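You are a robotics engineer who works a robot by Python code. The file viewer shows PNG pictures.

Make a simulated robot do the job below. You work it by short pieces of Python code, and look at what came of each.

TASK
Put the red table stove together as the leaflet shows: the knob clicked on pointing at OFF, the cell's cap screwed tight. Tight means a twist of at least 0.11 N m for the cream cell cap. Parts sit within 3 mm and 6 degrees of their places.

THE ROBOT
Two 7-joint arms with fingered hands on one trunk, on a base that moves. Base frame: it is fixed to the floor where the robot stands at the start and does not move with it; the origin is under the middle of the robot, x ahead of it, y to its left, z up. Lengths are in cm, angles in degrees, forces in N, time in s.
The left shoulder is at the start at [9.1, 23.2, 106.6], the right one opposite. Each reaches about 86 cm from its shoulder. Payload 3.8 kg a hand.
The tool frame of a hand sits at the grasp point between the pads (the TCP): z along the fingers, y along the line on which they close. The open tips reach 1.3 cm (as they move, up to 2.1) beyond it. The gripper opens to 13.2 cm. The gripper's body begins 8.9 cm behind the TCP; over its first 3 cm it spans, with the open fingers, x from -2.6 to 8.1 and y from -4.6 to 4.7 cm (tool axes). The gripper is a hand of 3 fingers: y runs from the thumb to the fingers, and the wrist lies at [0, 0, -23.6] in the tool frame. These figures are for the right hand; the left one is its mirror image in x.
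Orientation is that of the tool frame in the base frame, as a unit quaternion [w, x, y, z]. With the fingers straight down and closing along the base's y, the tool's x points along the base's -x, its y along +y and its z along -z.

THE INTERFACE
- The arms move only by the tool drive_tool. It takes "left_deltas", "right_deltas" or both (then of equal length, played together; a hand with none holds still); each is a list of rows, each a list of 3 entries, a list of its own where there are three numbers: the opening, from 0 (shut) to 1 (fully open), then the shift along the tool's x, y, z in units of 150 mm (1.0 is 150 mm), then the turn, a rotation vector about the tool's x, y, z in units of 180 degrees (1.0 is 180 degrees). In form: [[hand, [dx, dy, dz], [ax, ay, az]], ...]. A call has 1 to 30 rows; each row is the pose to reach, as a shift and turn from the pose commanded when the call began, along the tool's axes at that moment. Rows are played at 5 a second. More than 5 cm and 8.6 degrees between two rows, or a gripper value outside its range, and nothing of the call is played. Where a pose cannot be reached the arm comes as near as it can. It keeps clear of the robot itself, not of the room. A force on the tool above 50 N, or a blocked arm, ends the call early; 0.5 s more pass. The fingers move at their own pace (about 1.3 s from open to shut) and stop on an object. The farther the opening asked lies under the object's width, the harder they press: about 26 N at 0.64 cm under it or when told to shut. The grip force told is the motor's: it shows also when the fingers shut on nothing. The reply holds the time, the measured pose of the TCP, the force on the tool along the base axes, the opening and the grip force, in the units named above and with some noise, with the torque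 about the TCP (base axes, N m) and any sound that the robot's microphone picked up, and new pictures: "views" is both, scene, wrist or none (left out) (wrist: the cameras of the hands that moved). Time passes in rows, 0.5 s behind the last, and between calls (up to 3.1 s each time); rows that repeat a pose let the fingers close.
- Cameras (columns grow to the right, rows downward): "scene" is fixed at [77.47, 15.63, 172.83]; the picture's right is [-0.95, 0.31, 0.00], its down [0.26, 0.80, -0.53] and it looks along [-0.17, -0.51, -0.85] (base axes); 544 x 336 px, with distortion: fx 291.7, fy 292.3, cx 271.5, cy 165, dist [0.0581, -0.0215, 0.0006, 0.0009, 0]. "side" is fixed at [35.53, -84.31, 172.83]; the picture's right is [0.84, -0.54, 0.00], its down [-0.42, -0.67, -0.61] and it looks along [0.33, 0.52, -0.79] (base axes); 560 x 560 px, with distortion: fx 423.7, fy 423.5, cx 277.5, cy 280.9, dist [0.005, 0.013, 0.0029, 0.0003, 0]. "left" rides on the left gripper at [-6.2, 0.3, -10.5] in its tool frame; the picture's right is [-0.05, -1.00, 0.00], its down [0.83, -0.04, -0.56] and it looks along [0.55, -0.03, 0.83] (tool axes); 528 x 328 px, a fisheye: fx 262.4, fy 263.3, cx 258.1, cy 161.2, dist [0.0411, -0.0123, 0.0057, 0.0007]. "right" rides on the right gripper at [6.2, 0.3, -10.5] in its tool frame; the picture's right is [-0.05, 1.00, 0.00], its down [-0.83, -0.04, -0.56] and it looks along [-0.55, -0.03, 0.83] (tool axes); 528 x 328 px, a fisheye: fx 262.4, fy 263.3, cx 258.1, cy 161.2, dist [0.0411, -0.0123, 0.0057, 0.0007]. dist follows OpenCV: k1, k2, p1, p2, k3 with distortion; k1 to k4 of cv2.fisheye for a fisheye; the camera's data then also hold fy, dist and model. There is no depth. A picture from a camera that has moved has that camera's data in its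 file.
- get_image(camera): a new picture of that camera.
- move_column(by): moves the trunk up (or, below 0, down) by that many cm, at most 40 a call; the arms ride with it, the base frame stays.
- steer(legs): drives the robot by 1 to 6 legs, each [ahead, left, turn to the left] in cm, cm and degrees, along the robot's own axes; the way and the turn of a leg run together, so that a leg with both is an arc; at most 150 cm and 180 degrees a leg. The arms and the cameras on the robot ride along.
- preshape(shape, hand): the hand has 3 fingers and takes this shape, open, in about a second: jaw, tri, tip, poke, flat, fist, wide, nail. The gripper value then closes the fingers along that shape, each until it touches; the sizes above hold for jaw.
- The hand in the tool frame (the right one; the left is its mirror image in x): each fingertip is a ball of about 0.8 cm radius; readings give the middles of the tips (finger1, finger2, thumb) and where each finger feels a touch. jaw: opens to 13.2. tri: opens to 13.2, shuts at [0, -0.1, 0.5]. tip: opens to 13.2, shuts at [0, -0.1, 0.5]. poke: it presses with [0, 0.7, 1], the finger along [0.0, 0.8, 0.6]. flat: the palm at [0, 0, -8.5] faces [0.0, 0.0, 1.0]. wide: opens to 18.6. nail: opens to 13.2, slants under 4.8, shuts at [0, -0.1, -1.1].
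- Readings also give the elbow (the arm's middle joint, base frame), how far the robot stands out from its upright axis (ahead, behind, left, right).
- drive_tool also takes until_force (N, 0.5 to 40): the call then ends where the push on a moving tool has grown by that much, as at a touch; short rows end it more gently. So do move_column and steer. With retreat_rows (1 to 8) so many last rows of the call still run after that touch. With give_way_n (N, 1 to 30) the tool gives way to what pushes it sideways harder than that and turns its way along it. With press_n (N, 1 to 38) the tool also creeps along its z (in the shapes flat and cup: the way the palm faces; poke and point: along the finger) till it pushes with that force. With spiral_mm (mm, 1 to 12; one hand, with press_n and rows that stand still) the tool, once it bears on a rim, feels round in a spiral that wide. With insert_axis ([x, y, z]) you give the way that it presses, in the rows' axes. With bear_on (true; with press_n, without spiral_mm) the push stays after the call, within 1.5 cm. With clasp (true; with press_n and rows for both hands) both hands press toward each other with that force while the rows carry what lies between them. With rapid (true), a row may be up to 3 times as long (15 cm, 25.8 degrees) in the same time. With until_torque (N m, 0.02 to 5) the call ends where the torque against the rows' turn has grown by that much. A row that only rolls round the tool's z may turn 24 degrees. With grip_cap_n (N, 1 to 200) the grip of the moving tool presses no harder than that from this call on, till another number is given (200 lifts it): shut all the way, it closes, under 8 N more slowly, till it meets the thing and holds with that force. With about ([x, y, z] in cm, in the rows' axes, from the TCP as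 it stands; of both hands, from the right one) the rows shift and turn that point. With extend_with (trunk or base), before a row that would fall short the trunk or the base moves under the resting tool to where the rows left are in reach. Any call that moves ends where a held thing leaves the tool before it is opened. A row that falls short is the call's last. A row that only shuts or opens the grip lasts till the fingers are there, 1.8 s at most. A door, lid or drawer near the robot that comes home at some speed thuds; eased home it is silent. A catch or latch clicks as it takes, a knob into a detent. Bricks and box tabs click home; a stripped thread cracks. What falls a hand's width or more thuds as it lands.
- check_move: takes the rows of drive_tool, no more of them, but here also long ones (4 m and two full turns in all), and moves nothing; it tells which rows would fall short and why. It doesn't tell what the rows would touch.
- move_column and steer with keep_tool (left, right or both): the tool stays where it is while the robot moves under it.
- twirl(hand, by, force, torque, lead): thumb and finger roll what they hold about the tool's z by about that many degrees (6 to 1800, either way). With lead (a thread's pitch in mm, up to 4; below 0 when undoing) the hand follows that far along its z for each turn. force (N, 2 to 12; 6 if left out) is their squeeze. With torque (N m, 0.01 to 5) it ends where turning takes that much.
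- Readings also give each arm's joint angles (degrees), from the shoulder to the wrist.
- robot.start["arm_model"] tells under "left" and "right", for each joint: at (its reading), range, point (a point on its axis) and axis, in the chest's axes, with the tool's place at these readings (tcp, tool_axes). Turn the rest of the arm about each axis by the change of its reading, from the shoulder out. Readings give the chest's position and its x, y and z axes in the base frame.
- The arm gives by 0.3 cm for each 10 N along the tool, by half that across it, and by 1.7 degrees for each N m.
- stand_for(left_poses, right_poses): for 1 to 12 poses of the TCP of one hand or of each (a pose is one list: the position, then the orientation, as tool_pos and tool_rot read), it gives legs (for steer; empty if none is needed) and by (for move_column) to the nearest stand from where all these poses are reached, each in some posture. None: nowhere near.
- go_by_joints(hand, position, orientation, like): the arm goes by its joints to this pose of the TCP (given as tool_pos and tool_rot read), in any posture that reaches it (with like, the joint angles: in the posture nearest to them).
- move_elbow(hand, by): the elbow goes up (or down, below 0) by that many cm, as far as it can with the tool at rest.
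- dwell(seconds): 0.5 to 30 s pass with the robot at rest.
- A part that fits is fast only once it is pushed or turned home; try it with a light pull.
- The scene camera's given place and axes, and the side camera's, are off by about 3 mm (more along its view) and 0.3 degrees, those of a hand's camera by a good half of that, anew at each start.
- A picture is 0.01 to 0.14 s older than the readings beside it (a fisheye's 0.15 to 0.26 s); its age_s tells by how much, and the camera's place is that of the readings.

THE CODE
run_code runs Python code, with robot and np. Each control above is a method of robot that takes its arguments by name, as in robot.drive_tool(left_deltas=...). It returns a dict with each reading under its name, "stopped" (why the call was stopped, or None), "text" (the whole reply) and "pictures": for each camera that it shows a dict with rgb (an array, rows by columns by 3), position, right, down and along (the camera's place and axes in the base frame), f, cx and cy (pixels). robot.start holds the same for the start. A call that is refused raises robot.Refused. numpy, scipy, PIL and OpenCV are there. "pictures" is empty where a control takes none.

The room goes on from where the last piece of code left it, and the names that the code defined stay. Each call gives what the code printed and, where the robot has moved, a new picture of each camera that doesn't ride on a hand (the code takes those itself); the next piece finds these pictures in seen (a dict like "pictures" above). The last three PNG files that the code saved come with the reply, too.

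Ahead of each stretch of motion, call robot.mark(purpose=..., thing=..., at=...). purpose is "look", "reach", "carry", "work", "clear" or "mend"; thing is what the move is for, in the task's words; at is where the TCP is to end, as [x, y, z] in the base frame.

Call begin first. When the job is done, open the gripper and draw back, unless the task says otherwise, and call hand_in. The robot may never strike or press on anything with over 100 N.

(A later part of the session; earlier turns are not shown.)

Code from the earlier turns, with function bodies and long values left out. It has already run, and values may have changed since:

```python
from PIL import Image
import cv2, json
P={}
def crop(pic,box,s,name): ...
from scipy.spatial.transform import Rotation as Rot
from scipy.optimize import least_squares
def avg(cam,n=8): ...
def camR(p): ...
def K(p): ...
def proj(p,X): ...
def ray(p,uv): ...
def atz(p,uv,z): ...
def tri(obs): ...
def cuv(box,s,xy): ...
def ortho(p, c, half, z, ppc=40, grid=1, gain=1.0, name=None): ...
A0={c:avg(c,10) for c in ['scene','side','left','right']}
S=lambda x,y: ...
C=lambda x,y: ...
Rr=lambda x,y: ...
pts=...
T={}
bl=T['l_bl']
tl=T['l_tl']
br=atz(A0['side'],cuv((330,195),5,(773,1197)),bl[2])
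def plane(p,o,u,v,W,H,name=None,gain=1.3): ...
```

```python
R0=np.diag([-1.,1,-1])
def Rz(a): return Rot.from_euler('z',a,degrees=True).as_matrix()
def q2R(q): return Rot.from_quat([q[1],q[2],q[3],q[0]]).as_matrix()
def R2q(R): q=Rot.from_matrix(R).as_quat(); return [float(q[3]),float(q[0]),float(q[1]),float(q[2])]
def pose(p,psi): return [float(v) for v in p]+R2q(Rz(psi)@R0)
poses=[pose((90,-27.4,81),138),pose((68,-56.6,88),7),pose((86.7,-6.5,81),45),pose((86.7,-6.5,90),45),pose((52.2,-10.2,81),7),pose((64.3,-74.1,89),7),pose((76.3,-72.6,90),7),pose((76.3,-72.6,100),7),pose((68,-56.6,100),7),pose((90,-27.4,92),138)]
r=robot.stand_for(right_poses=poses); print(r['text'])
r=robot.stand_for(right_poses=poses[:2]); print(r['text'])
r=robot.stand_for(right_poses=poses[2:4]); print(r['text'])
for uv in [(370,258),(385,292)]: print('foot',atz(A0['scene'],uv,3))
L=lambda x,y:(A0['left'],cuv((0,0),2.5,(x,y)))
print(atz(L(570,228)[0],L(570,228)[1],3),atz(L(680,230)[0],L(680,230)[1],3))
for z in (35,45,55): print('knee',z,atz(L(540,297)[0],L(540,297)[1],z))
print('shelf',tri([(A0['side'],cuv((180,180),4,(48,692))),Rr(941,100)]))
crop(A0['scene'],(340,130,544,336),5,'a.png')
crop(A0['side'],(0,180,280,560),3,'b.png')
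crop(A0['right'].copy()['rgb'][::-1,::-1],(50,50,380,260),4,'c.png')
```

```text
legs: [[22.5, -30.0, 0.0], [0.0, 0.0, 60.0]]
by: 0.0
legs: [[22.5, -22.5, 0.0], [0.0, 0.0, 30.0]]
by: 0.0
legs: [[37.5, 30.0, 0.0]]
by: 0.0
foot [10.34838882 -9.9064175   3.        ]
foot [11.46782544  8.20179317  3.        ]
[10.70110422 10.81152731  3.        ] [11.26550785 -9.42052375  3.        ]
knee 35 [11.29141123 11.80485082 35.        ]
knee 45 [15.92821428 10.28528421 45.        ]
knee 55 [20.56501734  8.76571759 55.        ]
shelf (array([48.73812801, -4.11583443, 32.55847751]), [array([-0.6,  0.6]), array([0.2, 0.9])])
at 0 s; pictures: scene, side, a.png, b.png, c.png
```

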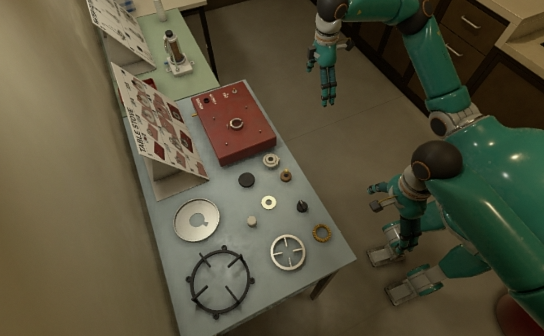

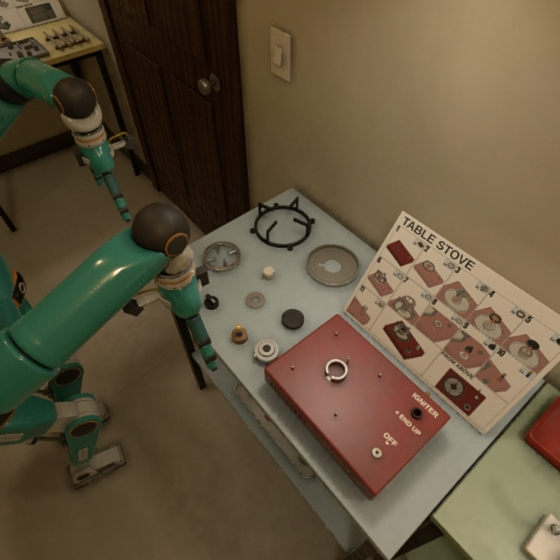

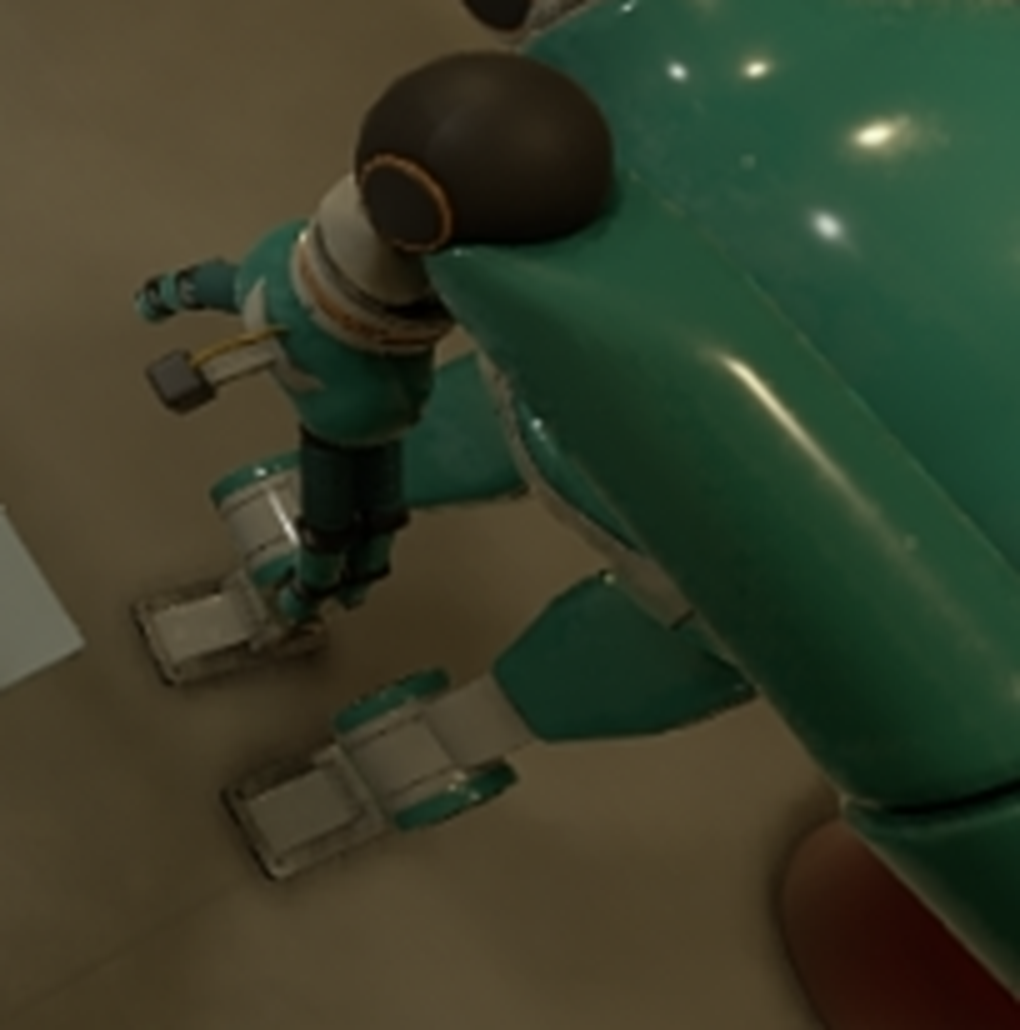

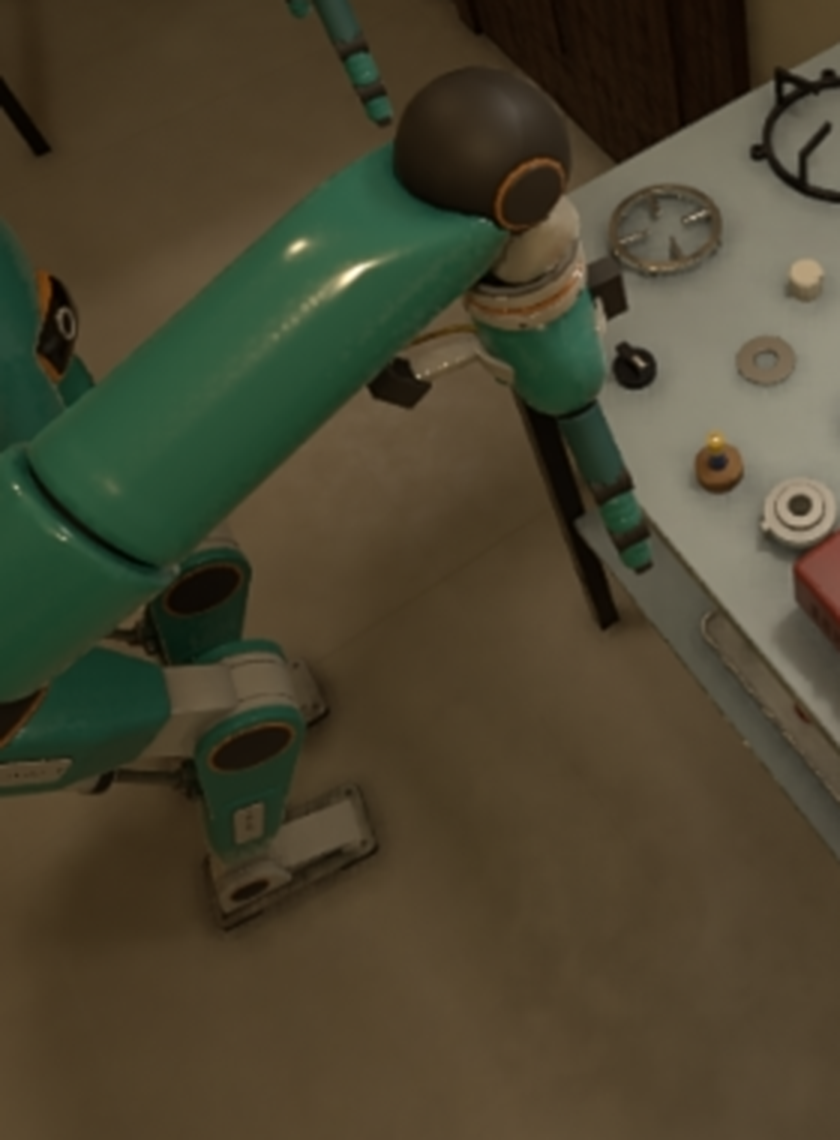

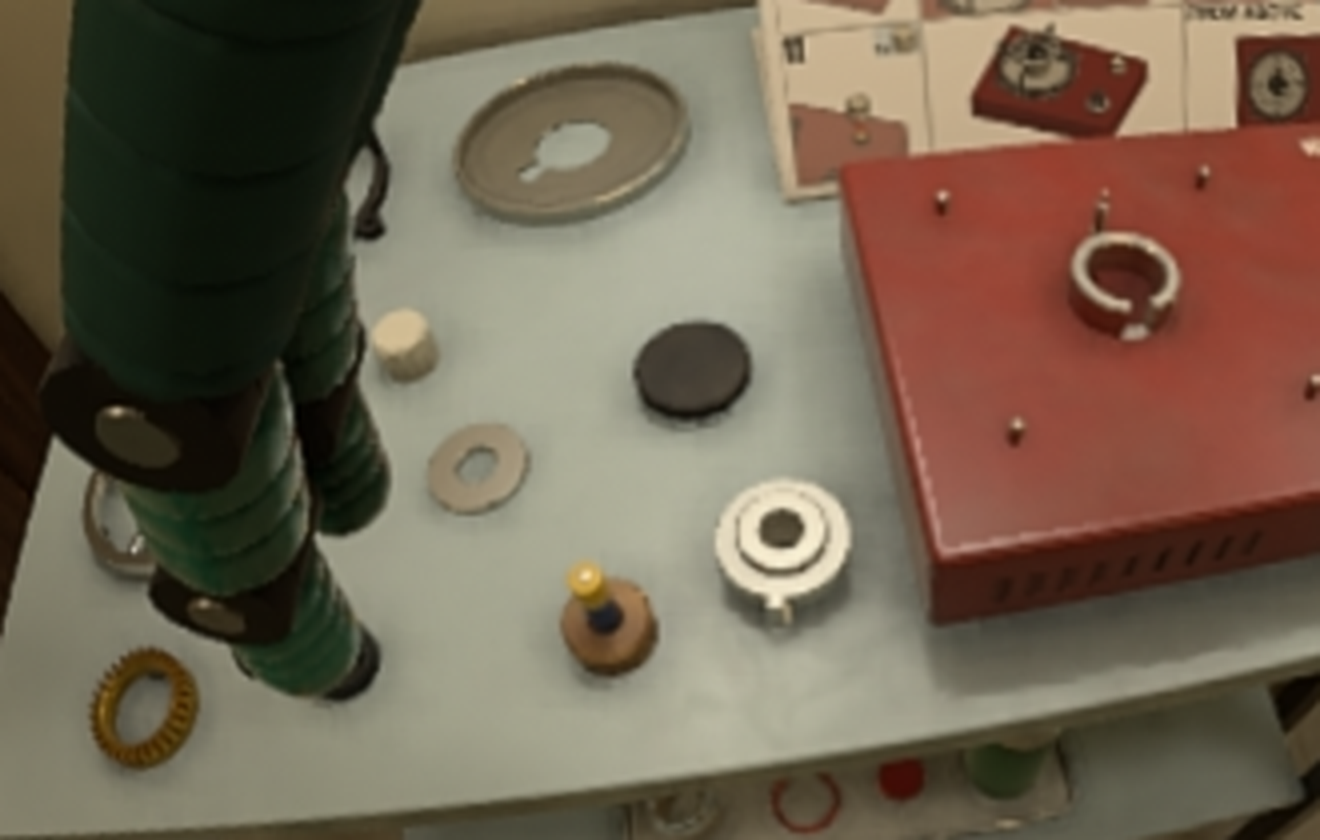

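```python
print('chest sensor',tri([L(652,636),(A0['side'],cuv((0,180),3,(66,322)))]))
AM=robot.start['arm_model']
def fk(hand,q):
    m=AM[hand]; R=np.eye(3); t=np.zeros(3); pts=[]
    for i in range(7):
        a=np.array(m['axis'][i]);a=a/np.linalg.norm(a); p=np.array(m['point'][i])
        pts.append(R@p+t)
        Ri=Rot.from_rotvec(a*np.radians(q[i]-m['at'][i])).as_matrix()
        t=R@(p-Ri@p)+t; R=R@Ri
    return R@np.array(m['tcp'])+t, R@np.array(m['tool_axes']).T, np.array(pts)
CH0=np.array([4.63-.15,0,104.92]); CA0=np.array(robot.start['chest axes']).T
def chest(st,dz=0): return np.array([st[0],st[1],dz])+Rz(st[2])@CH0, Rz(st[2])@CA0
def ik(hand,p,R,ch,q0=None,w=0.02):
    c,CA=ch; pl=CA.T@(np.array(p)-c); Rl=CA.T@R
    rg=np.array(AM[hand]['range']); mid=rg.mean(1); hw=(rg[:,1]-rg[:,0])/2
    def f(q):
        a,b,_=fk(hand,q)
        return np.r_[a-pl,Rot.from_matrix(b@Rl.T).as_rotvec()*30,0.3*((q-mid)/hw)**3]
    if q0 is None: q0=np.array(AM[hand]['at'])
    s=least_squares(f,np.clip(q0,rg[:,0]+1,rg[:,1]-1),bounds=(rg[:,0],rg[:,1]),max_nfev=60)
    return s.x,np.linalg.norm(s.fun[:6]),c+CA@fk(hand,s.x)[2][3]
print(fk('right',AM['right']['at'])[0]@CA0.T+CH0, CA0@fk('right',AM['right']['at'])[1])
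tg=[('pan',(90,-27.4,81),138),('panup',(90,-27.4,92),138),('seat',(68,-56.6,88),7),('seatup',(68,-56.6,100),7),('grate',(86.7,-6.5,81),71),('grateup',(86.7,-6.5,90),71),('crown',(52.2,-10.2,81),60),('burner',(59.6,-41.3,82),20),('knob',(55,-20.6,82),-20),('spindle',(64.3,-74.1,89),7),('well',(76.3,-72.6,90),7),('wellup',(76.3,-72.6,100),7)]
for st in [(27,-25,35),(27,-28,45),(28,-18,25)]:
    print(st)
    for n,p,ps in tg:
        q,e,el=ik('right',p,Rz(ps)@R0,chest(st)); print('  ',n,q.round(),round(e,2),el.round())
```

```text
chest sensor (array([17.43977839, -3.10173787, 94.80163814]), [array([ 0.3, -0.5]), array([-0.4, -0.2])])
[ 43.160821 -44.58     110.863232] [[-1.00004296e+00  9.42150000e-04  5.34180000e-04]
 [ 9.00000000e-04  1.00000000e+00  1.00000000e-04]
 [-5.34180000e-04  4.82800000e-05 -1.00004296e+00]]
(27, -25, 35)
   pan [-34. 134.  44.  93. -63.  63.  12.] 0.0 [ 74. -50. 117.]
   panup [-20. 131.  46.  90. -60.  80.  11.] 0.0 [ 72. -51. 120.]
   seat [-48.  56.  86. 138. -79.  99. 125.] 0.01 [ 44. -74. 106.]
   seatup [125. 147. -70. 126. -62. 115. 130.] 5.33 [ 52. -70. 112.]
   grate [-62. 147.  90.  88. -80.  72. 100.] 5.95 [ 77. -42. 111.]
   grateup [-52. 147.  90.  85. -74.  81.  98.] 5.25 [ 76. -42. 114.]
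   crown [-54. 147.  90. 140. -86.  65. 164.] 8.59 [ 76. -42. 113.]
   burner [-66.  91.  82. 144. -78.  74. 146.] 8.07 [ 61. -68. 114.]
   knob [ 12. 147.   7. 144. -34.  33. 172.] 12.78 [ 66. -48. 128.]
   spindle [-44. 147. -90. 114.  71.  81. -34.] 0.64 [ 75. -47. 117.]
   well [-49.  61.  84.  99. -85. 101.  91.] 0.0 [ 47. -74. 108.]
   wellup [122. 147. -80.  84. -81. 115.  84.] 2.78 [ 52. -70. 112.]
(27, -28, 45)
   pan [-16. 122.  27. 101. -68.  64.  18.] 0.0 [ 76. -51. 117.]
   panup [ 11. 120.  17.  99. -64.  82.  17.] 0.0 [ 75. -53. 118.]
   seat [ 95. 147. -90. 135. -75.  78. 135.] 12.19 [ 59. -66. 119.]
   seatup [121. 147. -67. 129. -59. 115. 143.] 11.35 [ 59. -68. 114.]
   grate [-64. 147.  89.  80. -79.  77. 101.] 1.01 [ 79. -36. 110.]
   grateup [-53. 147.  89.  76. -73.  88.  99.] 0.4 [ 78. -36. 114.]
   crown [-55. 147.  90. 138. -86.  68. 172.] 6.29 [ 79. -36. 113.]
   burner [ 50. 147. -63. 144. -52.  43. 117.] 11.73 [ 63. -56. 128.]
   knob [ 13. 147.  -1. 144. -30.  30. 172.] 13.21 [ 69. -45. 128.]
   spindle [ -27.  138. -106.  117.   65.   73.  -36.] 0.0 [ 76. -48. 120.]
   well [-20. 146. -97. 103.  56.  69.  -9.] 0.01 [ 75. -44. 123.]
   wellup [110. 147. -82.  63. -76. 115.  72.] 8.61 [ 59. -67. 116.]
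(28, -18, 25)
   pan [-39. 139.  51.  90. -63.  64.   5.] 0.01 [ 72. -48. 117.]
   panup [-26. 136.  53.  87. -60.  80.   4.] 0.0 [ 70. -49. 120.]
   seat [-45.  65.  82. 129. -81.  99. 116.] 0.0 [ 42. -70. 107.]
   seatup [129. 147. -74. 120. -67. 115. 114.] 1.53 [ 45. -67. 111.]
   grate [-61. 147.  90.  95. -81.  70.  96.] 7.65 [ 74. -43. 111.]
   grateup [-51. 147.  90.  91. -74.  78.  95.] 6.86 [ 73. -43. 115.]
   crown [-54. 147.  90. 144. -85.  65. 157.] 8.27 [ 74. -43. 114.]
   burner [-66.  87.  82. 144. -80.  74. 132.] 6.03 [ 52. -67. 114.]
   knob [ 11. 147.  13. 144. -39.  38. 172.] 11.29 [ 63. -47. 128.]
   spindle [-51.  54.  84. 104. -85. 100.  79.] 0.0 [ 35. -69. 107.]
   well [-44.  74.  79.  87. -86. 100.  83.] 0.0 [ 47. -70. 108.]
   wellup [ 84. 144. -76.  80. -56.  90.  69.] 0.01 [ 48. -63. 122.]
at 0 s; pictures: none, as the robot has not moved
```

```python
def ikall(hand,p,R,ch,n=72):
    pass
def fkj(hand,q):
    m=AM[hand]; R=np.eye(3); t=np.zeros(3); pts=[];ax=[]
    for i in range(7):
        a=AX[hand][i]; p=PT[hand][i]
        pts.append(R@p+t); ax.append(R@a)
        th=np.radians(q[i]-m['at'][i]); Kx=KX[hand][i]
        Ri=np.eye(3)+np.sin(th)*Kx+(1-np.cos(th))*Kx@Kx
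        t=R@(p-Ri@p)+t; R=R@Ri
    P_=R@np.array(m['tcp'])+t; pts=np.array(pts); ax=np.array(ax)
    J=np.r_[np.cross(ax,P_-pts).T,30*ax.T]
    return P_,R@np.array(m['tool_axes']).T,J,pts
AX={h:[np.array(a)/np.linalg.norm(a) for a in AM[h]['axis']] for h in AM}
PT={h:[np.array(a) for a in AM[h]['point']] for h in AM}
KX={h:[np.array([[0,-a[2],a[1]],[a[2],0,-a[0]],[-a[1],a[0],0]]) for a in AX[h]] for h in AM}
def ik(hand,p,R,ch,q0=None,it=60):
    c,CA=ch; pl=CA.T@(np.array(p)-c); Rl=CA.T@R
    rg=np.array(AM[hand]['range']); 
    q=np.array(AM[hand]['at'] if q0 is None else q0,float)
    for k in range(it):
        a,b,J,pts=fkj(hand,q)
        e=np.r_[pl-a,30*Rot.from_matrix(Rl@b.T).as_rotvec()]
        n=np.linalg.norm(e); e2=e*min(1,5/max(n,1e-9))
        Jp=J.T@np.linalg.inv(J@J.T+.5*np.eye(6))
        g=np.exp(-(q-rg[:,0])/12)-np.exp(-(rg[:,1]-q)/12)
        nv=np.linalg.svd(J)[2][-1]
        q=np.clip(q+np.degrees(Jp@e2)+(nv*(nv@g)*12 if k<it-6 else 0),rg[:,0],rg[:,1])
    mg=np.minimum(q-rg[:,0],rg[:,1]-q)
    return q,n,c+CA@pts[3],mg.min()
for z in (81,97):
    print('z',z,'   y:',list(range(20,-71,-10)))
    for x in range(70,14,-5):
        row=''
        for y in range(20,-71,-10):
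            psi=np.degrees(np.arctan2(y+23,x-9))+45
            q,e,el,mg=ik('right',(x,y,z),Rz(psi)@R0,chest((0,0,0)),it=40)
            row+=f'{mg:4.0f}/{q[6]+psi:4.0f} ' if e<.3 else '   ---    '
        print(x,row)
```

```text
z 81    y: [20, 10, 0, -10, -20, -30, -40, -50, -60, -70]
70    ---       ---       ---       ---       ---       ---       ---       ---       ---       ---    
65    ---       ---       ---       ---       ---       ---       ---       ---       ---       ---    
60    ---       ---       ---       ---       ---       ---       ---       ---       ---       ---    
55    ---       ---       ---       ---       ---       2/ 122    7/ 106    9/  87    1/  61    ---    
50    ---       ---       ---       ---       ---       8/ 129   14/ 112   18/  93   15/  70    ---    
45    ---       ---       ---       ---       3/ 151   13/ 135   21/ 118   26/  99   32/  86   25/  64 
40    ---       ---       ---       ---       6/ 159   18/ 141   25/ 127   29/ 108   28/  89   27/  67 
35    ---       ---       ---       ---       9/ 167   10/ 147   17/ 129   26/ 108   26/  89   26/  69 
30    ---       ---       ---       ---       0/ 175    ---       8/ 129   23/ 108   25/  88   25/  69 
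25    ---       ---       ---       ---       ---       ---       0/ 128   16/ 105   24/  86   24/  67 
20    ---       ---       ---       ---       ---       ---       ---      10/ 101   23/  82   23/  65 
15    ---       ---       ---       ---       ---       ---       ---       6/  95   22/  77   23/  61 
z 97    y: [20, 10, 0, -10, -20, -30, -40, -50, -60, -70]
70    ---       ---       ---       ---       ---       ---       ---       ---       ---       ---    
65    ---       ---       ---       ---       ---       ---       ---       ---       ---       ---    
60    ---       ---       ---       ---       ---       ---       ---       ---       ---       ---    
55    ---       ---       ---       ---       ---       3/ 119    8/ 104    9/  85    ---       ---    
50    ---       ---       ---       ---       0/ 138   10/ 124   16/ 109   18/  92   15/  70    ---    
45    ---       ---       ---       ---       5/ 144   15/ 129   23/ 115   23/  99   24/  78    ---    
40    ---       ---       ---       ---       9/ 149   20/ 134   14/ 124    8/ 106    8/  86   10/  63 
35    ---       ---       ---       ---      13/ 154   17/ 141    8/ 129    8/ 108    8/  88    7/  65 
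30    ---       ---       ---       ---       9/ 159    8/ 152    8/ 130    9/ 107    8/  87    8/  66 
25    ---       ---       ---       ---       1/ 165    1/ 158    9/ 129    9/ 105    8/  85    8/  65 
20    ---       ---       ---       ---       ---       ---       3/ 126    8/ 102    8/  82    8/  63 
15    ---       ---       ---       ---       ---       ---       ---       8/  96    8/  77    7/  59
at 0 s; pictures: none, as the robot has not moved
```

```python
for z in (81,90,98):
    print('z',z,'   y:',list(range(50,-21,-10)))
    for x in range(65,19,-5):
        row=''
        for y in range(50,-21,-10):
            psi=np.degrees(np.arctan2(y-23,x-9))+45
            q,e,el,mg=ik('left',(x,y,z),Rz(psi)@R0,chest((0,0,0)),it=40)
            row+=f'{mg:3.0f}/{q[0]:4.0f}/{q[6]:4.0f} ' if e<.3 else '     ---      '[:14]
        print(x,row)
```

```text
z 81    y: [50, 40, 30, 20, 10, 0, -10, -20]
65  23/ 111/ -33  36/ 116/ -19  37/ 119/ -14  37/ 121/ -13  36/ 123/ -17  33/ 124/ -26      ---           ---      
60  37/ 113/ -17  39/ 117/  -9  39/ 119/  -4  39/ 122/  -4  38/ 124/  -6  37/ 126/ -13  32/ 127/ -27      ---      
55  40/ 114/  -8  40/ 117/  -0  41/ 120/   4  41/ 122/   4  40/ 125/   2  39/ 127/  -5  36/ 128/ -15      ---      
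50  42/ 114/  -1  42/ 117/   7  36/ 120/  11  35/ 123/  12  40/ 125/   9  41/ 127/   3  39/ 129/  -7  25/ 131/ -22 
45  40/ 114/   6  32/ 117/  13  25/ 120/  18  24/ 123/  19  29/ 126/  15  40/ 128/   9  40/ 130/  -0  29/ 132/ -14 
40  31/ 114/  11  21/ 117/  20  14/ 120/  24  13/ 123/  25  18/ 126/  22  30/ 129/  15  39/ 131/   5  31/ 133/  -8 
35  22/ 113/  16  12/ 116/  25   4/ 119/  31   2/ 123/  32   9/ 127/  28  21/ 130/  20  38/ 132/  10  31/ 134/  -3 
30  14/ 111/  21   3/ 115/  31      ---           ---        0/ 128/  34  13/ 131/  25  31/ 133/  14  29/ 135/   1 
25   5/ 105/  24      ---           ---           ---           ---        7/ 132/  29  26/ 134/  17  27/ 137/   4 
20      ---           ---           ---           ---           ---        2/ 133/  32  21/ 136/  20  23/ 138/   6 
z 90    y: [50, 40, 30, 20, 10, 0, -10, -20]
65   9/ 119/ -39  26/ 125/ -20  28/ 128/ -16  29/ 130/ -15  28/ 131/ -18  25/ 132/ -28      ---           ---      
60  27/ 124/ -18  28/ 127/ -10  29/ 129/  -6  30/ 131/  -6  31/ 132/  -9  29/ 134/ -15  25/ 135/ -29      ---      
55  28/ 125/  -9  29/ 127/  -1  30/ 129/   2  31/ 131/   2  32/ 133/  -1  31/ 135/  -7  29/ 136/ -17      ---      
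50  28/ 124/  -1  29/ 127/   6  30/ 129/   9  32/ 131/   9  33/ 133/   6  33/ 135/   0  31/ 137/  -9  26/ 139/ -25 
45  27/ 123/   5  28/ 126/  12  26/ 129/  16  25/ 132/  16  30/ 134/  12  34/ 136/   6  32/ 138/  -3  30/ 140/ -16 
40  27/ 121/  11  23/ 125/  18  16/ 129/  22  15/ 132/  21  20/ 134/  18  31/ 136/  11  32/ 138/   2  29/ 141/ -10 
35  20/ 119/  15  14/ 123/  23   6/ 128/  27   5/ 132/  27  11/ 135/  23  23/ 137/  16  31/ 139/   7  28/ 142/  -5 
30  10/ 117/  19   6/ 121/  28      ---           ---        2/ 135/  28  15/ 137/  20  30/ 140/  10  28/ 142/  -1 
25   1/ 115/  22      ---           ---           ---           ---        9/ 138/  23  27/ 141/  13  27/ 143/   2 
20      ---           ---           ---           ---           ---        4/ 139/  26  23/ 142/  16  25/ 145/   4 
z 98    y: [50, 40, 30, 20, 10, 0, -10, -20]
65      ---       18/ 134/ -25  20/ 136/ -19  21/ 138/ -19  20/ 139/ -23   7/ 138/ -41      ---           ---      
60  17/ 134/ -22  19/ 136/ -12  21/ 138/  -9  22/ 139/  -9  23/ 140/ -12  22/ 141/ -19      ---           ---      
55  17/ 135/ -11  19/ 137/  -3  21/ 138/  -0  23/ 140/  -0  24/ 141/  -4  24/ 142/ -10  22/ 144/ -21      ---      
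50  15/ 134/  -2  17/ 136/   4  20/ 138/   7  23/ 140/   7  25/ 141/   3  25/ 142/  -3  24/ 144/ -13  18/ 147/ -31 
45  13/ 131/   5  15/ 134/  11  19/ 137/  14  22/ 139/  13  25/ 141/   9  26/ 142/   3  25/ 144/  -6  22/ 147/ -20 
40  13/ 125/  11  14/ 131/  18  18/ 136/  21  21/ 139/  19  25/ 141/  15  27/ 143/   8  25/ 145/  -1  22/ 148/ -13 
35  14/ 118/  15  14/ 126/  23  12/ 134/  27  11/ 139/  25  17/ 141/  19  27/ 143/  12  25/ 145/   3  22/ 148/  -8 
30  12/ 113/  18  13/ 120/  28   4/ 132/  33   3/ 138/  30   9/ 140/  23  21/ 143/  16  25/ 145/   7  22/ 148/  -5 
25   2/ 115/  22   6/ 119/  33      ---           ---        2/ 140/  27  15/ 143/  19  24/ 146/  10  21/ 149/  -2 
20      ---           ---           ---           ---           ---       10/ 144/  21  23/ 147/  12  20/ 150/   1
at 0 s; pictures: none, as the robot has not moved
```

```python
print('device top',tri([(A0['scene'],(168.5,32.5)),Rr(66,660)]))
print('leaflet2',tri([(A0['scene'],(155,68)),Rr(170,617)]))
r=robot.get_image(camera='side'); print([k for k in r])
TH=7.3
def uv2xy(u,v): return (Rz(TH)@np.array([u,v,0]))[:2]
tg=[('pan',(89.9,-27.4,81),138),('seat',(68,-56.6,88),7),('seatup',(68,-56.6,100),7),('grate',(86.7,-6.5,81),71),('grateup',(86.7,-6.5,86),71),('crown',(52.1,-10.2,80.5),60),('burner',(59.6,-41.3,82),20),('knob',(55,-20.6,81),-20),('cell',(56.4,-33.6,84),0),('spindle',(64.3,-74.1,89),7),('well',(76.3,-72.6,90),7),('wellup',(76.3,-72.6,98),7)]
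for u,v in [(21,-57.5),(22.5,-59),(15,-70)]:
    st=tuple(uv2xy(u,v))+(TH,); print(u,v,np.round(st,1))
    for n,p,ps in tg:
        q,e,el,mg=ik('left',p,Rz(ps)@R0,chest(st),it=80); print('  ',n,q.round(),round(e,2),el.round(),round(mg))
```

```text
device top (array([  83.65190787, -108.30774352,   95.46548822]), [array([0. , 0.6]), array([-0.8,  0.4])])
leaflet2 (array([  94.65286683, -108.83190723,   79.59466295]), [array([-0. , -0.1]), array([ 0.1, -0. ])])
['stopped', 'text', 'taken', 'pictures']
21 -57.5 [ 28.1 -54.4   7.3]
   pan [ 123.   51. -100.   64.  -71.   77.   77.] 0.0 [ 63. -16. 111.] 38
   seat [135.  33. -86. 103. -73.  80.   7.] 0.0 [ 65. -27. 116.] 35
   seatup [145.  36. -79.  95. -62.  91.   1.] 0.0 [ 62. -27. 122.] 24
   grate [116.  68. -96.  56. -72.  79. -15.] 0.0 [ 57.  -7. 109.] 36
   grateup [121.  69. -98.  56. -70.  84. -16.] 0.0 [ 57.  -8. 112.] 31
   crown [105. 128. -93. 141. -86.  68.  -3.] 0.0 [ 26.  -0. 115.] 3
   burner [126.  60. -91. 138. -86.  74.  27.] 0.0 [ 60. -12. 114.] 6
   knob [107. 110. -85. 144. -88.  73. -54.] 3.59 [ 37.   1. 113.] 0
   cell [122.  79. -85. 144. -83.  78.  -2.] 3.9 [ 52.  -4. 114.] 0
   spindle [142.   3. -82.  72. -71.  84.   8.] 0.0 [ 62. -44. 115.] 26
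   well [142.  -3. -88.  40. -66.  88. -19.] 0.0 [ 61. -47. 113.] 20
   wellup [150.  -6. -88.  27. -60.  97. -26.] 0.0 [ 58. -49. 116.] 17
22.5 -59 [ 29.8 -55.7   7.3]
   pan [123.  55. -99.  70. -72.  76.  79.] 0.0 [ 63. -15. 111.] 39
   seat [135.  36. -85. 108. -74.  80.   9.] 0.0 [ 66. -27. 116.] 35
   seatup [145.  38. -78. 100. -61.  91.   4.] 0.0 [ 64. -27. 122.] 24
   grate [115.  72. -96.  61. -72.  78. -15.] 0.0 [ 57.  -7. 110.] 37
   grateup [121.  73. -98.  60. -71.  83. -15.] 0.0 [ 57.  -7. 112.] 32
   crown [102. 133. -93. 141. -85.  66.  -7.] 0.0 [ 26.  -2. 116.] 3
   burner [126.  62. -91. 142. -87.  74.  29.] 0.0 [ 61. -13. 114.] 2
   knob [105. 115. -85. 144. -88.  71. -58.] 5.2 [ 35.  -0. 114.] 0
   cell [121.  84. -84. 144. -83.  78.  -3.] 6.87 [ 52.  -4. 114.] 0
   spindle [141.   5. -81.  79. -71.  83.  12.] 0.0 [ 64. -44. 115.] 28
   well [141.   3. -87.  53. -67.  86. -12.] 0.0 [ 64. -45. 114.] 26
   wellup [149.   3. -85.  44. -62.  94. -17.] 0.0 [ 62. -47. 118.] 21
15 -70 [ 23.8 -67.5   7.3]
   pan [117.  43. -99.  22. -66.  85.  44.] 0.0 [ 60. -32. 106.] 20
   seat [132.  54. -89. 109. -74.  80.  -9.] 0.0 [ 57. -29. 116.] 35
   seatup [143.  55. -84. 101. -62.  92. -14.] 0.0 [ 55. -30. 121.] 23
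   grate [ -66.  -23. -147.    2. -164. -115.  172.] 145.36 [  2. -65. 105.] 0
   grateup [113.  37. -95.   2. -70.  99. -70.] 21.47 [ 60. -30. 106.] 0
   crown [103. 124. -95. 112. -77.  68. -29.] 0.0 [ 24. -13. 115.] 23
   burner [119.  84. -91. 134. -85.  76.  -3.] 0.0 [ 46. -16. 113.] 10
   knob [104. 117. -89. 126. -82.  70. -86.] 0.0 [ 28. -12. 114.] 18
   cell [114. 102. -85. 137. -82.  78. -38.] 0.0 [ 36. -12. 113.] 7
   spindle [137.  26. -85.  94. -72.  81.   5.] 0.0 [ 61. -45. 116.] 33
   well [137.  21. -90.  65. -68.  85. -19.] 0.0 [ 61. -47. 115.] 30
   wellup [145.  21. -90.  58. -62.  92. -23.] 0.0 [ 59. -48. 119.] 23
at 0 s; pictures: none, as the robot has not moved
```

```python
res=[]
for u in (14,16,18):
  for v in (-54,-58,-62,-66):
    for hd in (TH,):
      st=tuple(uv2xy(u,v))+(hd,); o=[]
      for n,p,ps in tg:
        q,e,el,mg=ik('left',p,Rz(ps)@R0,chest(st),it=45); o.append(round(mg) if e<.3 else -round(e))
      print(u,v,hd,o)
print([t[0] for t in tg])
```

```text
14 -54 7.3 [-1, 34, 23, -1, -3, 12, 23, 8, 11, 15, -12, -16]
14 -58 7.3 [0, 34, 24, -8, -8, 16, 18, 10, 9, 26, -7, -4]
14 -62 7.3 [6, 35, 24, -12, -101, 21, 15, 12, 8, 30, 22, -1]
14 -66 7.3 [0, 35, 24, -24, -151, 25, 13, 16, 8, 31, 28, 20]
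16 -54 7.3 [32, 34, 23, 28, 27, 8, 19, 4, 7, 17, -20, -13]
16 -58 7.3 [34, 35, 24, 9, 6, 12, 14, 6, 5, 26, -1, -14]
16 -62 7.3 [35, 35, 24, -7, -9, 18, 11, 8, 4, 30, 27, 18]
16 -66 7.3 [34, 35, 24, -11, -18, 22, 9, 12, 4, 31, 29, 22]
18 -54 7.3 [37, 33, 24, 34, 30, 4, 15, 0, 3, 18, -6, -9]
18 -58 7.3 [37, 34, 24, 33, 28, 9, 11, 2, 1, 27, 16, -1]
18 -62 7.3 [37, 35, 24, 25, 23, 14, 7, 5, 0, 29, 28, 20]
18 -66 7.3 [37, 33, 24, -1, -1, 19, 5, 8, 0, 30, 30, 23]
['pan', 'seat', 'seatup', 'grate', 'grateup', 'crown', 'burner', 'knob', 'cell', 'spindle', 'well', 'wellup']
at 0 s; pictures: none, as the robot has not moved
```

```python
for x in (20,21.5,23):
  for y in (-54,-56.5,-59):
      st=(x,y,0); o=[]
      for n,p,ps in tg:
        q,e,el,mg=ik('left',p,Rz(ps)@R0,chest(st),it=45); o.append(round(mg) if e<.3 else -round(e))
      print(x,y,o)
print([t[0] for t in tg])
```

```text
20 -54 [34, 35, 24, 9, 11, 12, 15, 6, 5, 30, -4, -8]
20 -56.5 [32, 35, 24, -3, -1, 16, 14, 8, 5, 31, 22, -4]
20 -59 [30, 35, 24, -11, -15, 18, 12, 10, 5, 32, 26, 17]
21.5 -54 [36, 35, 24, 33, 28, 10, 12, 3, 2, 30, 9, -2]
21.5 -56.5 [36, 35, 24, 20, 17, 13, 11, 5, 2, 31, 26, 14]
21.5 -59 [36, 35, 24, -1, -10, 16, 9, 7, 2, 31, 28, 20]
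23 -54 [38, 35, 24, 35, 30, 7, 9, 0, -1, 30, 24, 0]
23 -56.5 [38, 35, 24, 33, 28, 11, 8, 2, -1, 30, 27, 19]
23 -59 [37, 35, 24, 24, 22, 13, 6, 5, -1, 31, 29, 21]
['pan', 'seat', 'seatup', 'grate', 'grateup', 'crown', 'burner', 'knob', 'cell', 'spindle', 'well', 'wellup']
at 0 s; pictures: none, as the robot has not moved
```

```python
robot.mark(purpose='reach',thing='drip tray',at=[89.9,-27.4,81])
r=robot.steer(legs=[[21.7,-56.3,0]]); last=r
print(r['text'])
```

```text
time_s: 5.2
left_tool_pos: [65.52, -57.38, 108.13]
left_tool_rot: [-0.001, 0.002, 1.0, 0.0]
left_contact_force: [-0.2, 0.3, -0.4]
left_wrist_torque: [0.02, 0.05, 0.01]
left_width: 13.17
left_finger_force: 0.0
left_shape: jaw
left_fingertips: [[-1.21, 7.33, 0.48], [1.26, 7.41, 0.54], [0.02, -7.44, 0.39]]
left_joint angles: [151.0, 43.9, -80.2, 86.0, -56.2, 99.8, -11.9]
left_elbow: [57.41, -29.55, 125.1]
right_tool_pos: [64.82, -100.85, 110.84]
right_tool_rot: [0.0, 0.002, 1.0, 0.001]
right_contact_force: [-0.9, -0.6, 0.4]
right_wrist_torque: [0.06, -0.03, -0.02]
right_width: 13.2
right_finger_force: 0.0
right_shape: jaw
right_fingertips: [[1.18, 7.35, 0.44], [-1.23, 7.3, 0.46], [0.02, -7.47, 0.4]]
right_joint angles: [21.7, 130.6, 23.3, 78.8, -53.3, 106.9, 101.8]
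right_elbow: [36.51, -104.17, 124.02]
trunk travel left (down, up): [-35.0, 13.2]
robot x, y, heading: [21.69, -56.28, -0.2]
stands out: [52.7, 28.0, 32.5, 55.6]
chest position: [26.34, -56.1, 104.96]
chest axes: [[0.8739, -0.0036, -0.4862], [0.0047, 1.0, 0.001], [0.4862, -0.0031, 0.8739]]
at 5 s; pictures: scene, side
```

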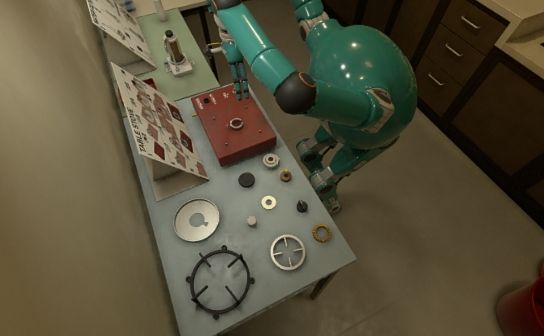

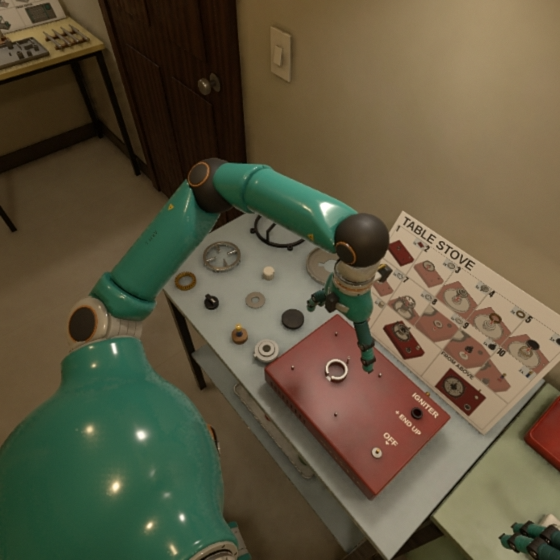

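```python
A1={c:avg(c,8) for c in ['left','right']}
crop(A1['left'],(0,0,528,328),2.5,'a.png')
crop(A1['right']['rgb'][::-1,::-1],(0,0,528,328),2.5,'b.png')
print(A1['left']['position'],A1['left']['along'])
```

```text
[ 71.7  -57.23 118.51] [-0.5554 -0.0279 -0.8312]
at 5 s; pictures: a.png, b.png
```

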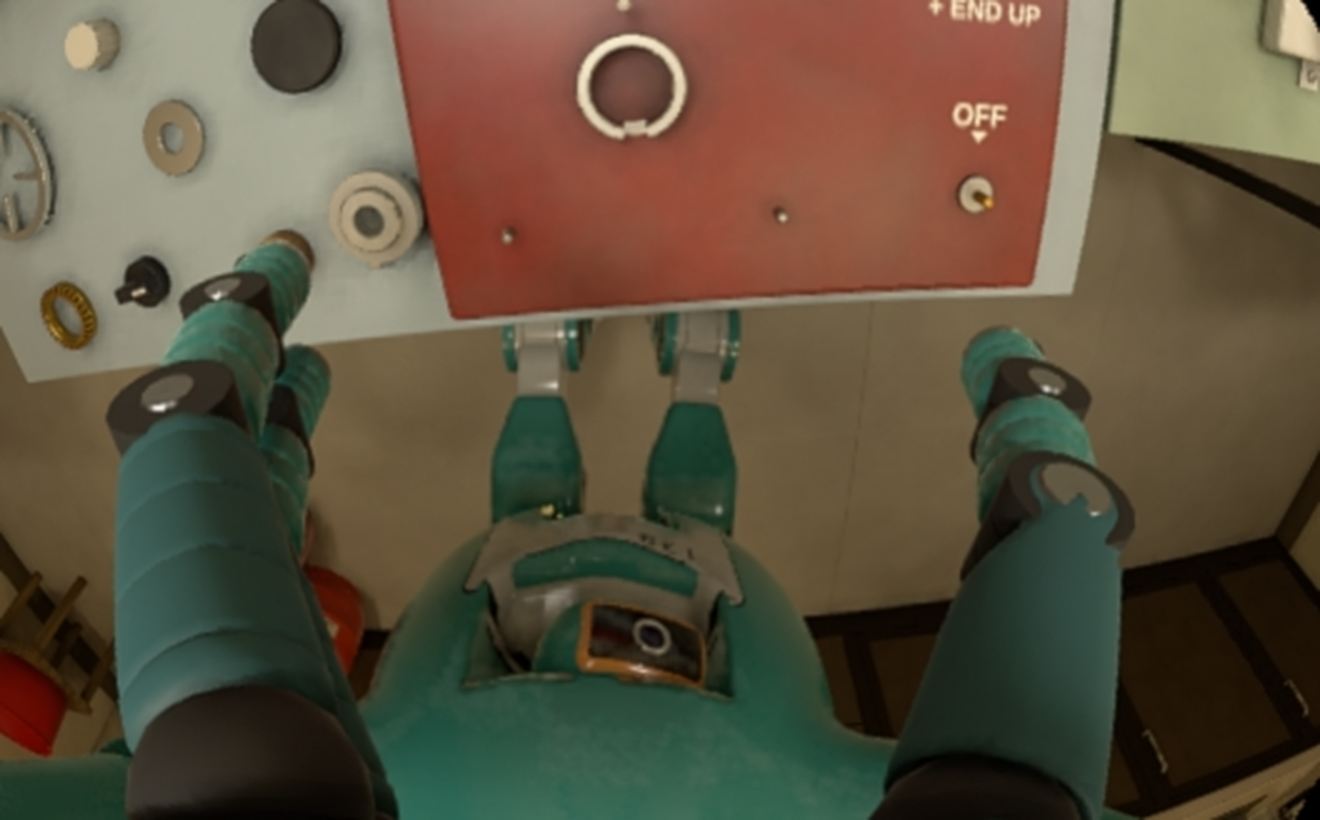

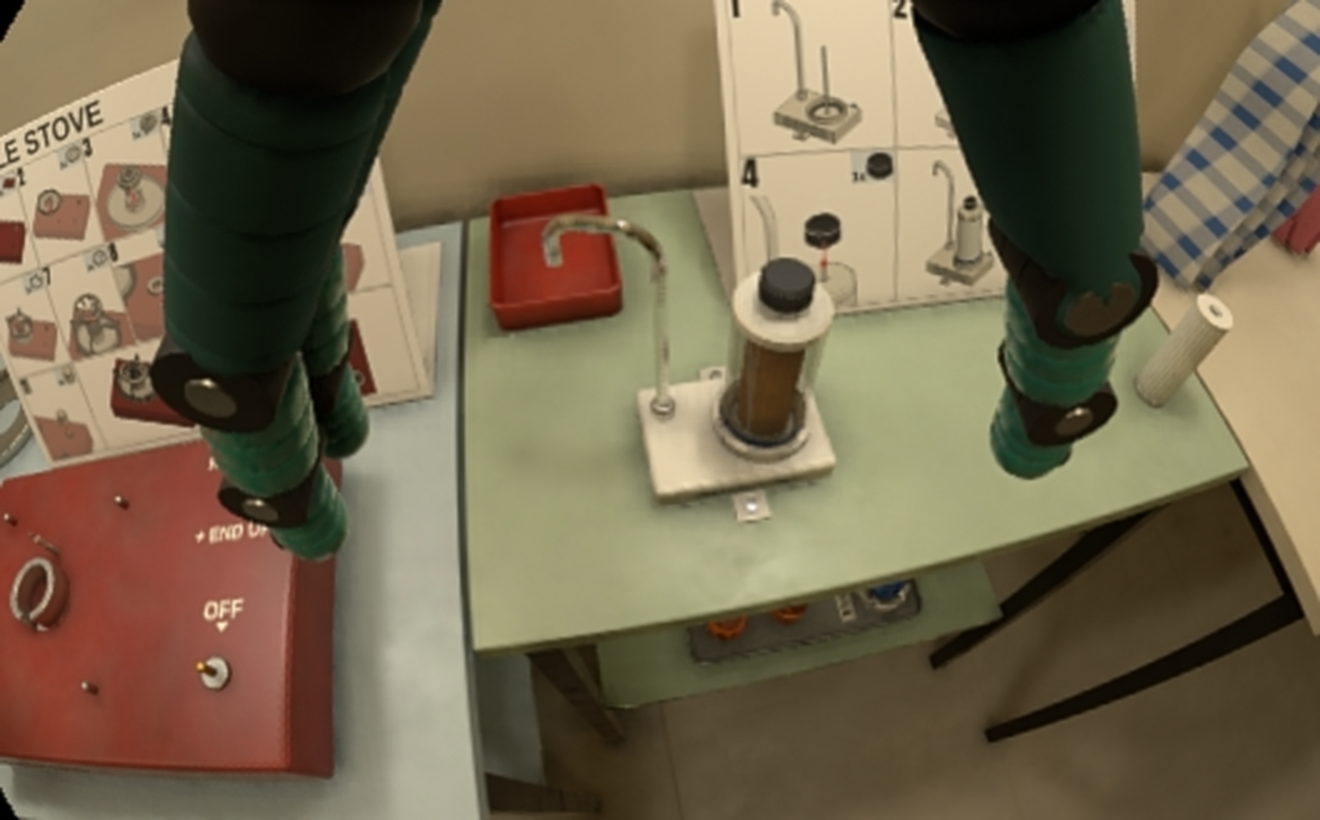

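```python
from scipy.interpolate import PchipInterpolator, CubicSpline
H='left'
def cur():
    p=np.array(last[H+'_tool_pos']); R=q2R(last[H+'_tool_rot']); return p,R
def yaw(R): M=R@R0.T; return np.degrees(np.arctan2(M[1,0]-M[0,1],M[0,0]+M[1,1]))
state={'open':1.0,'p':None,'R':None}
def ref():
    if state['p'] is None: return cur()
    return state['p'],state['R']
def plan(wps,vmax=3.8,wmax=8.0,nmin=2,hold=0,ease=True):
    """wps: (pos,psi or None,opening or None[,tilt rotvec deg in base]); returns absolute poses"""
    p0,Rc=ref(); ps0=yaw(Rc); t0=Rot.from_matrix(Rc@(Rz(ps0)@R0).T).as_rotvec(degrees=True)
    V=[np.r_[p0,ps0,state['open'],t0]]
    for w in wps:
        ps=V[-1][3] if w[1] is None else V[-1][3]+((w[1]-V[-1][3]+180)%360-180)
        V.append(np.r_[w[0],ps,V[-1][4] if w[2] is None else w[2],w[3] if len(w)>3 else np.zeros(3)])
    V=np.array(V); d=np.diff(V,axis=0)
    seg=np.maximum(np.maximum(np.linalg.norm(d[:,:3],axis=1)/vmax,np.linalg.norm(d[:,[3,5,6,7]],axis=1)/wmax),1e-3)
    s=np.r_[0,np.cumsum(seg)]; f=PchipInterpolator(s,V)
    ss=np.linspace(0,s[-1],600); W=f(ss); d=np.diff(W,axis=0)
    c=np.r_[0,np.cumsum(np.maximum(np.maximum(np.linalg.norm(d[:,:3],axis=1)/vmax,np.linalg.norm(d[:,[3,5,6,7]],axis=1)/wmax),1e-7))]
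    n=max(nmin,int(np.ceil(c[-1]+(2 if ease and c[-1]>1 else 0))))
    w=np.ones(n)
    if ease and n>=5: w[0]=w[-1]=.35; w[1]=w[-2]=.75
    elif ease and n>=3: w[0]=w[-1]=.55
    t=np.cumsum(w)/w.sum()*c[-1]
    W=f(np.interp(t,c,ss))
    out=[(x[:3],Rot.from_rotvec(x[5:],degrees=True).as_matrix()@Rz(x[3])@R0,float(np.clip(x[4],0,1))) for x in W]
    return out+[out[-1]]*hold
def torows(pl):
    p0,Rc=ref()
    return [[o,[float(v) for v in Rc.T@(p-p0)/15],[float(v) for v in Rot.from_matrix(Rc.T@R).as_rotvec()/np.pi]] for p,R,o in pl]
def rep(r):
    p,R=cur(); t=Rot.from_matrix(R@(Rz(yaw(R))@R0).T).as_rotvec(degrees=True)
    print('t',r['time_s'],'pos',p,'psi %.1f'%yaw(R),'tilt',t[:2].round(1),'F',r[H+'_contact_force'],'T',r[H+'_wrist_torque'],'w',r[H+'_width'],'grip',r[H+'_finger_force'],'stopped',r['stopped'])
    print('   tips',r[H+'_fingertips'],'q',r[H+'_joint angles'])
    known=('time_s','left_tool','left_contact_force','left_wrist_torque','left_width','left_finger_force','left_shape','left_fingertips','left_joint','left_elbow','right_','trunk travel','robot x','stands out','chest ')
    for l in r['text'].split('\n'):
        if not l.startswith(known): print('   |',l)
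def play(pl,quiet=False,**kw):
    global last
    while pl:
        part,pl=pl[:30],pl[30:]
        r=robot.drive_tool(**{H+'_deltas':torows(part)},**kw); last=r
        state['open']=part[-1][2]
        if r['stopped'] or any(k in kw for k in('press_n','give_way_n','spiral_mm')): state['p']=None
        else: state['p'],state['R']=part[-1][0],part[-1][1]
        if not quiet: rep(r)
        if r['stopped']: break
    return r
def go(wps,vmax=3.8,wmax=8.0,nmin=2,hold=0,ease=True,**kw): return play(plan(wps,vmax,wmax,nmin,hold,ease),**kw)
def check(wps,**kw):
    pl=plan(wps,**kw); print(len(pl),'rows'); 
    if len(pl)>30: pl=pl[1::2]+[pl[-1]]
    r=robot.check_move(**{H+'_deltas':torows(pl)}); print(r['text']); return r
state['p']=np.array(last['left_tool_pos']); state['R']=q2R(last['left_tool_rot'])
wps=[((72,-38,102),70,None),((84,-27.5,94),130,None),((89.9,-27.4,88),138,None)]
r=check(wps)
```

```text
21 rows
every row is in reach
left fingertips at the last pose, as now bent (base frame): [[84.1, -32.2, 87.5], [85.8, -33.8, 87.5], [94.9, -21.9, 87.6]]
at 5 s; pictures: scene, side
```

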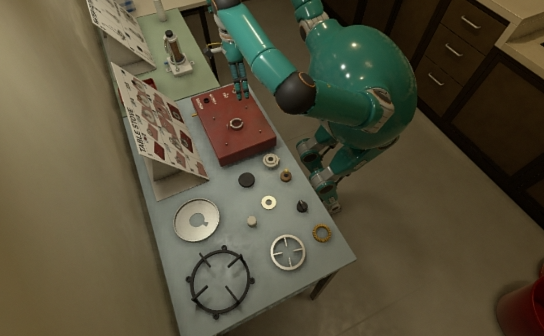

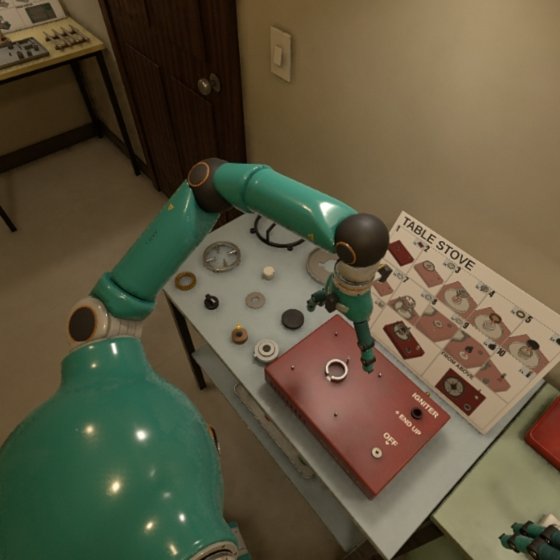

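```python
robot.mark(purpose='reach',thing='drip tray',at=[89.9,-27.4,81])
r=robot.preshape(shape='wide',hand='left'); last=r; rep(r)
wps=[((72,-38,102),70,None),((84,-27.5,94),130,None),((89.9,-27.4,86),138,None)]
r=go(wps)
def snap(n=5,name='a.png',s=2.5,gain=1.15):
    p=avg(H,n)
    if name: crop(np.clip(p['rgb']*gain,0,255).astype(np.uint8),(0,0,528,328),s,name)
    return p
W1=snap()
ortho(W1,(89.9,-27.4),10,80.2,50,1,1.1,'b.png');
```

```text
t 6.1 pos [ 65.45 -57.38 108.17] psi -0.2 tilt [-0.1  0. ] F [0.6, -0.9, 0.2] T [-0.04, -0.01, -0.03] w 18.54 grip 0.1 stopped None
   tips [[-1.2, 10.2, -1.2], [1.18, 10.26, -1.19], [0.06, -10.13, -1.5]] q [151.0, 43.9, -80.2, 86.0, -56.2, 99.8, -11.9]
t 10.7 pos [ 89.76 -27.33  86.13] psi 137.9 tilt [-0.3  0.1] F [-0.3, 0.2, 0.1] T [0.0, 0.0, 0.02] w 18.57 grip 0.1 stopped None
   tips [[-1.19, 10.24, -1.28], [1.18, 10.22, -1.28], [0.01, -10.22, -1.58]] q [126.3, 54.1, -104.6, 47.9, -64.0, 82.9, 65.1]
   | left joints allow a turn about the tool's z of: [240.0, -110.0]
at 11 s; pictures: scene, side, a.png, b.png
```

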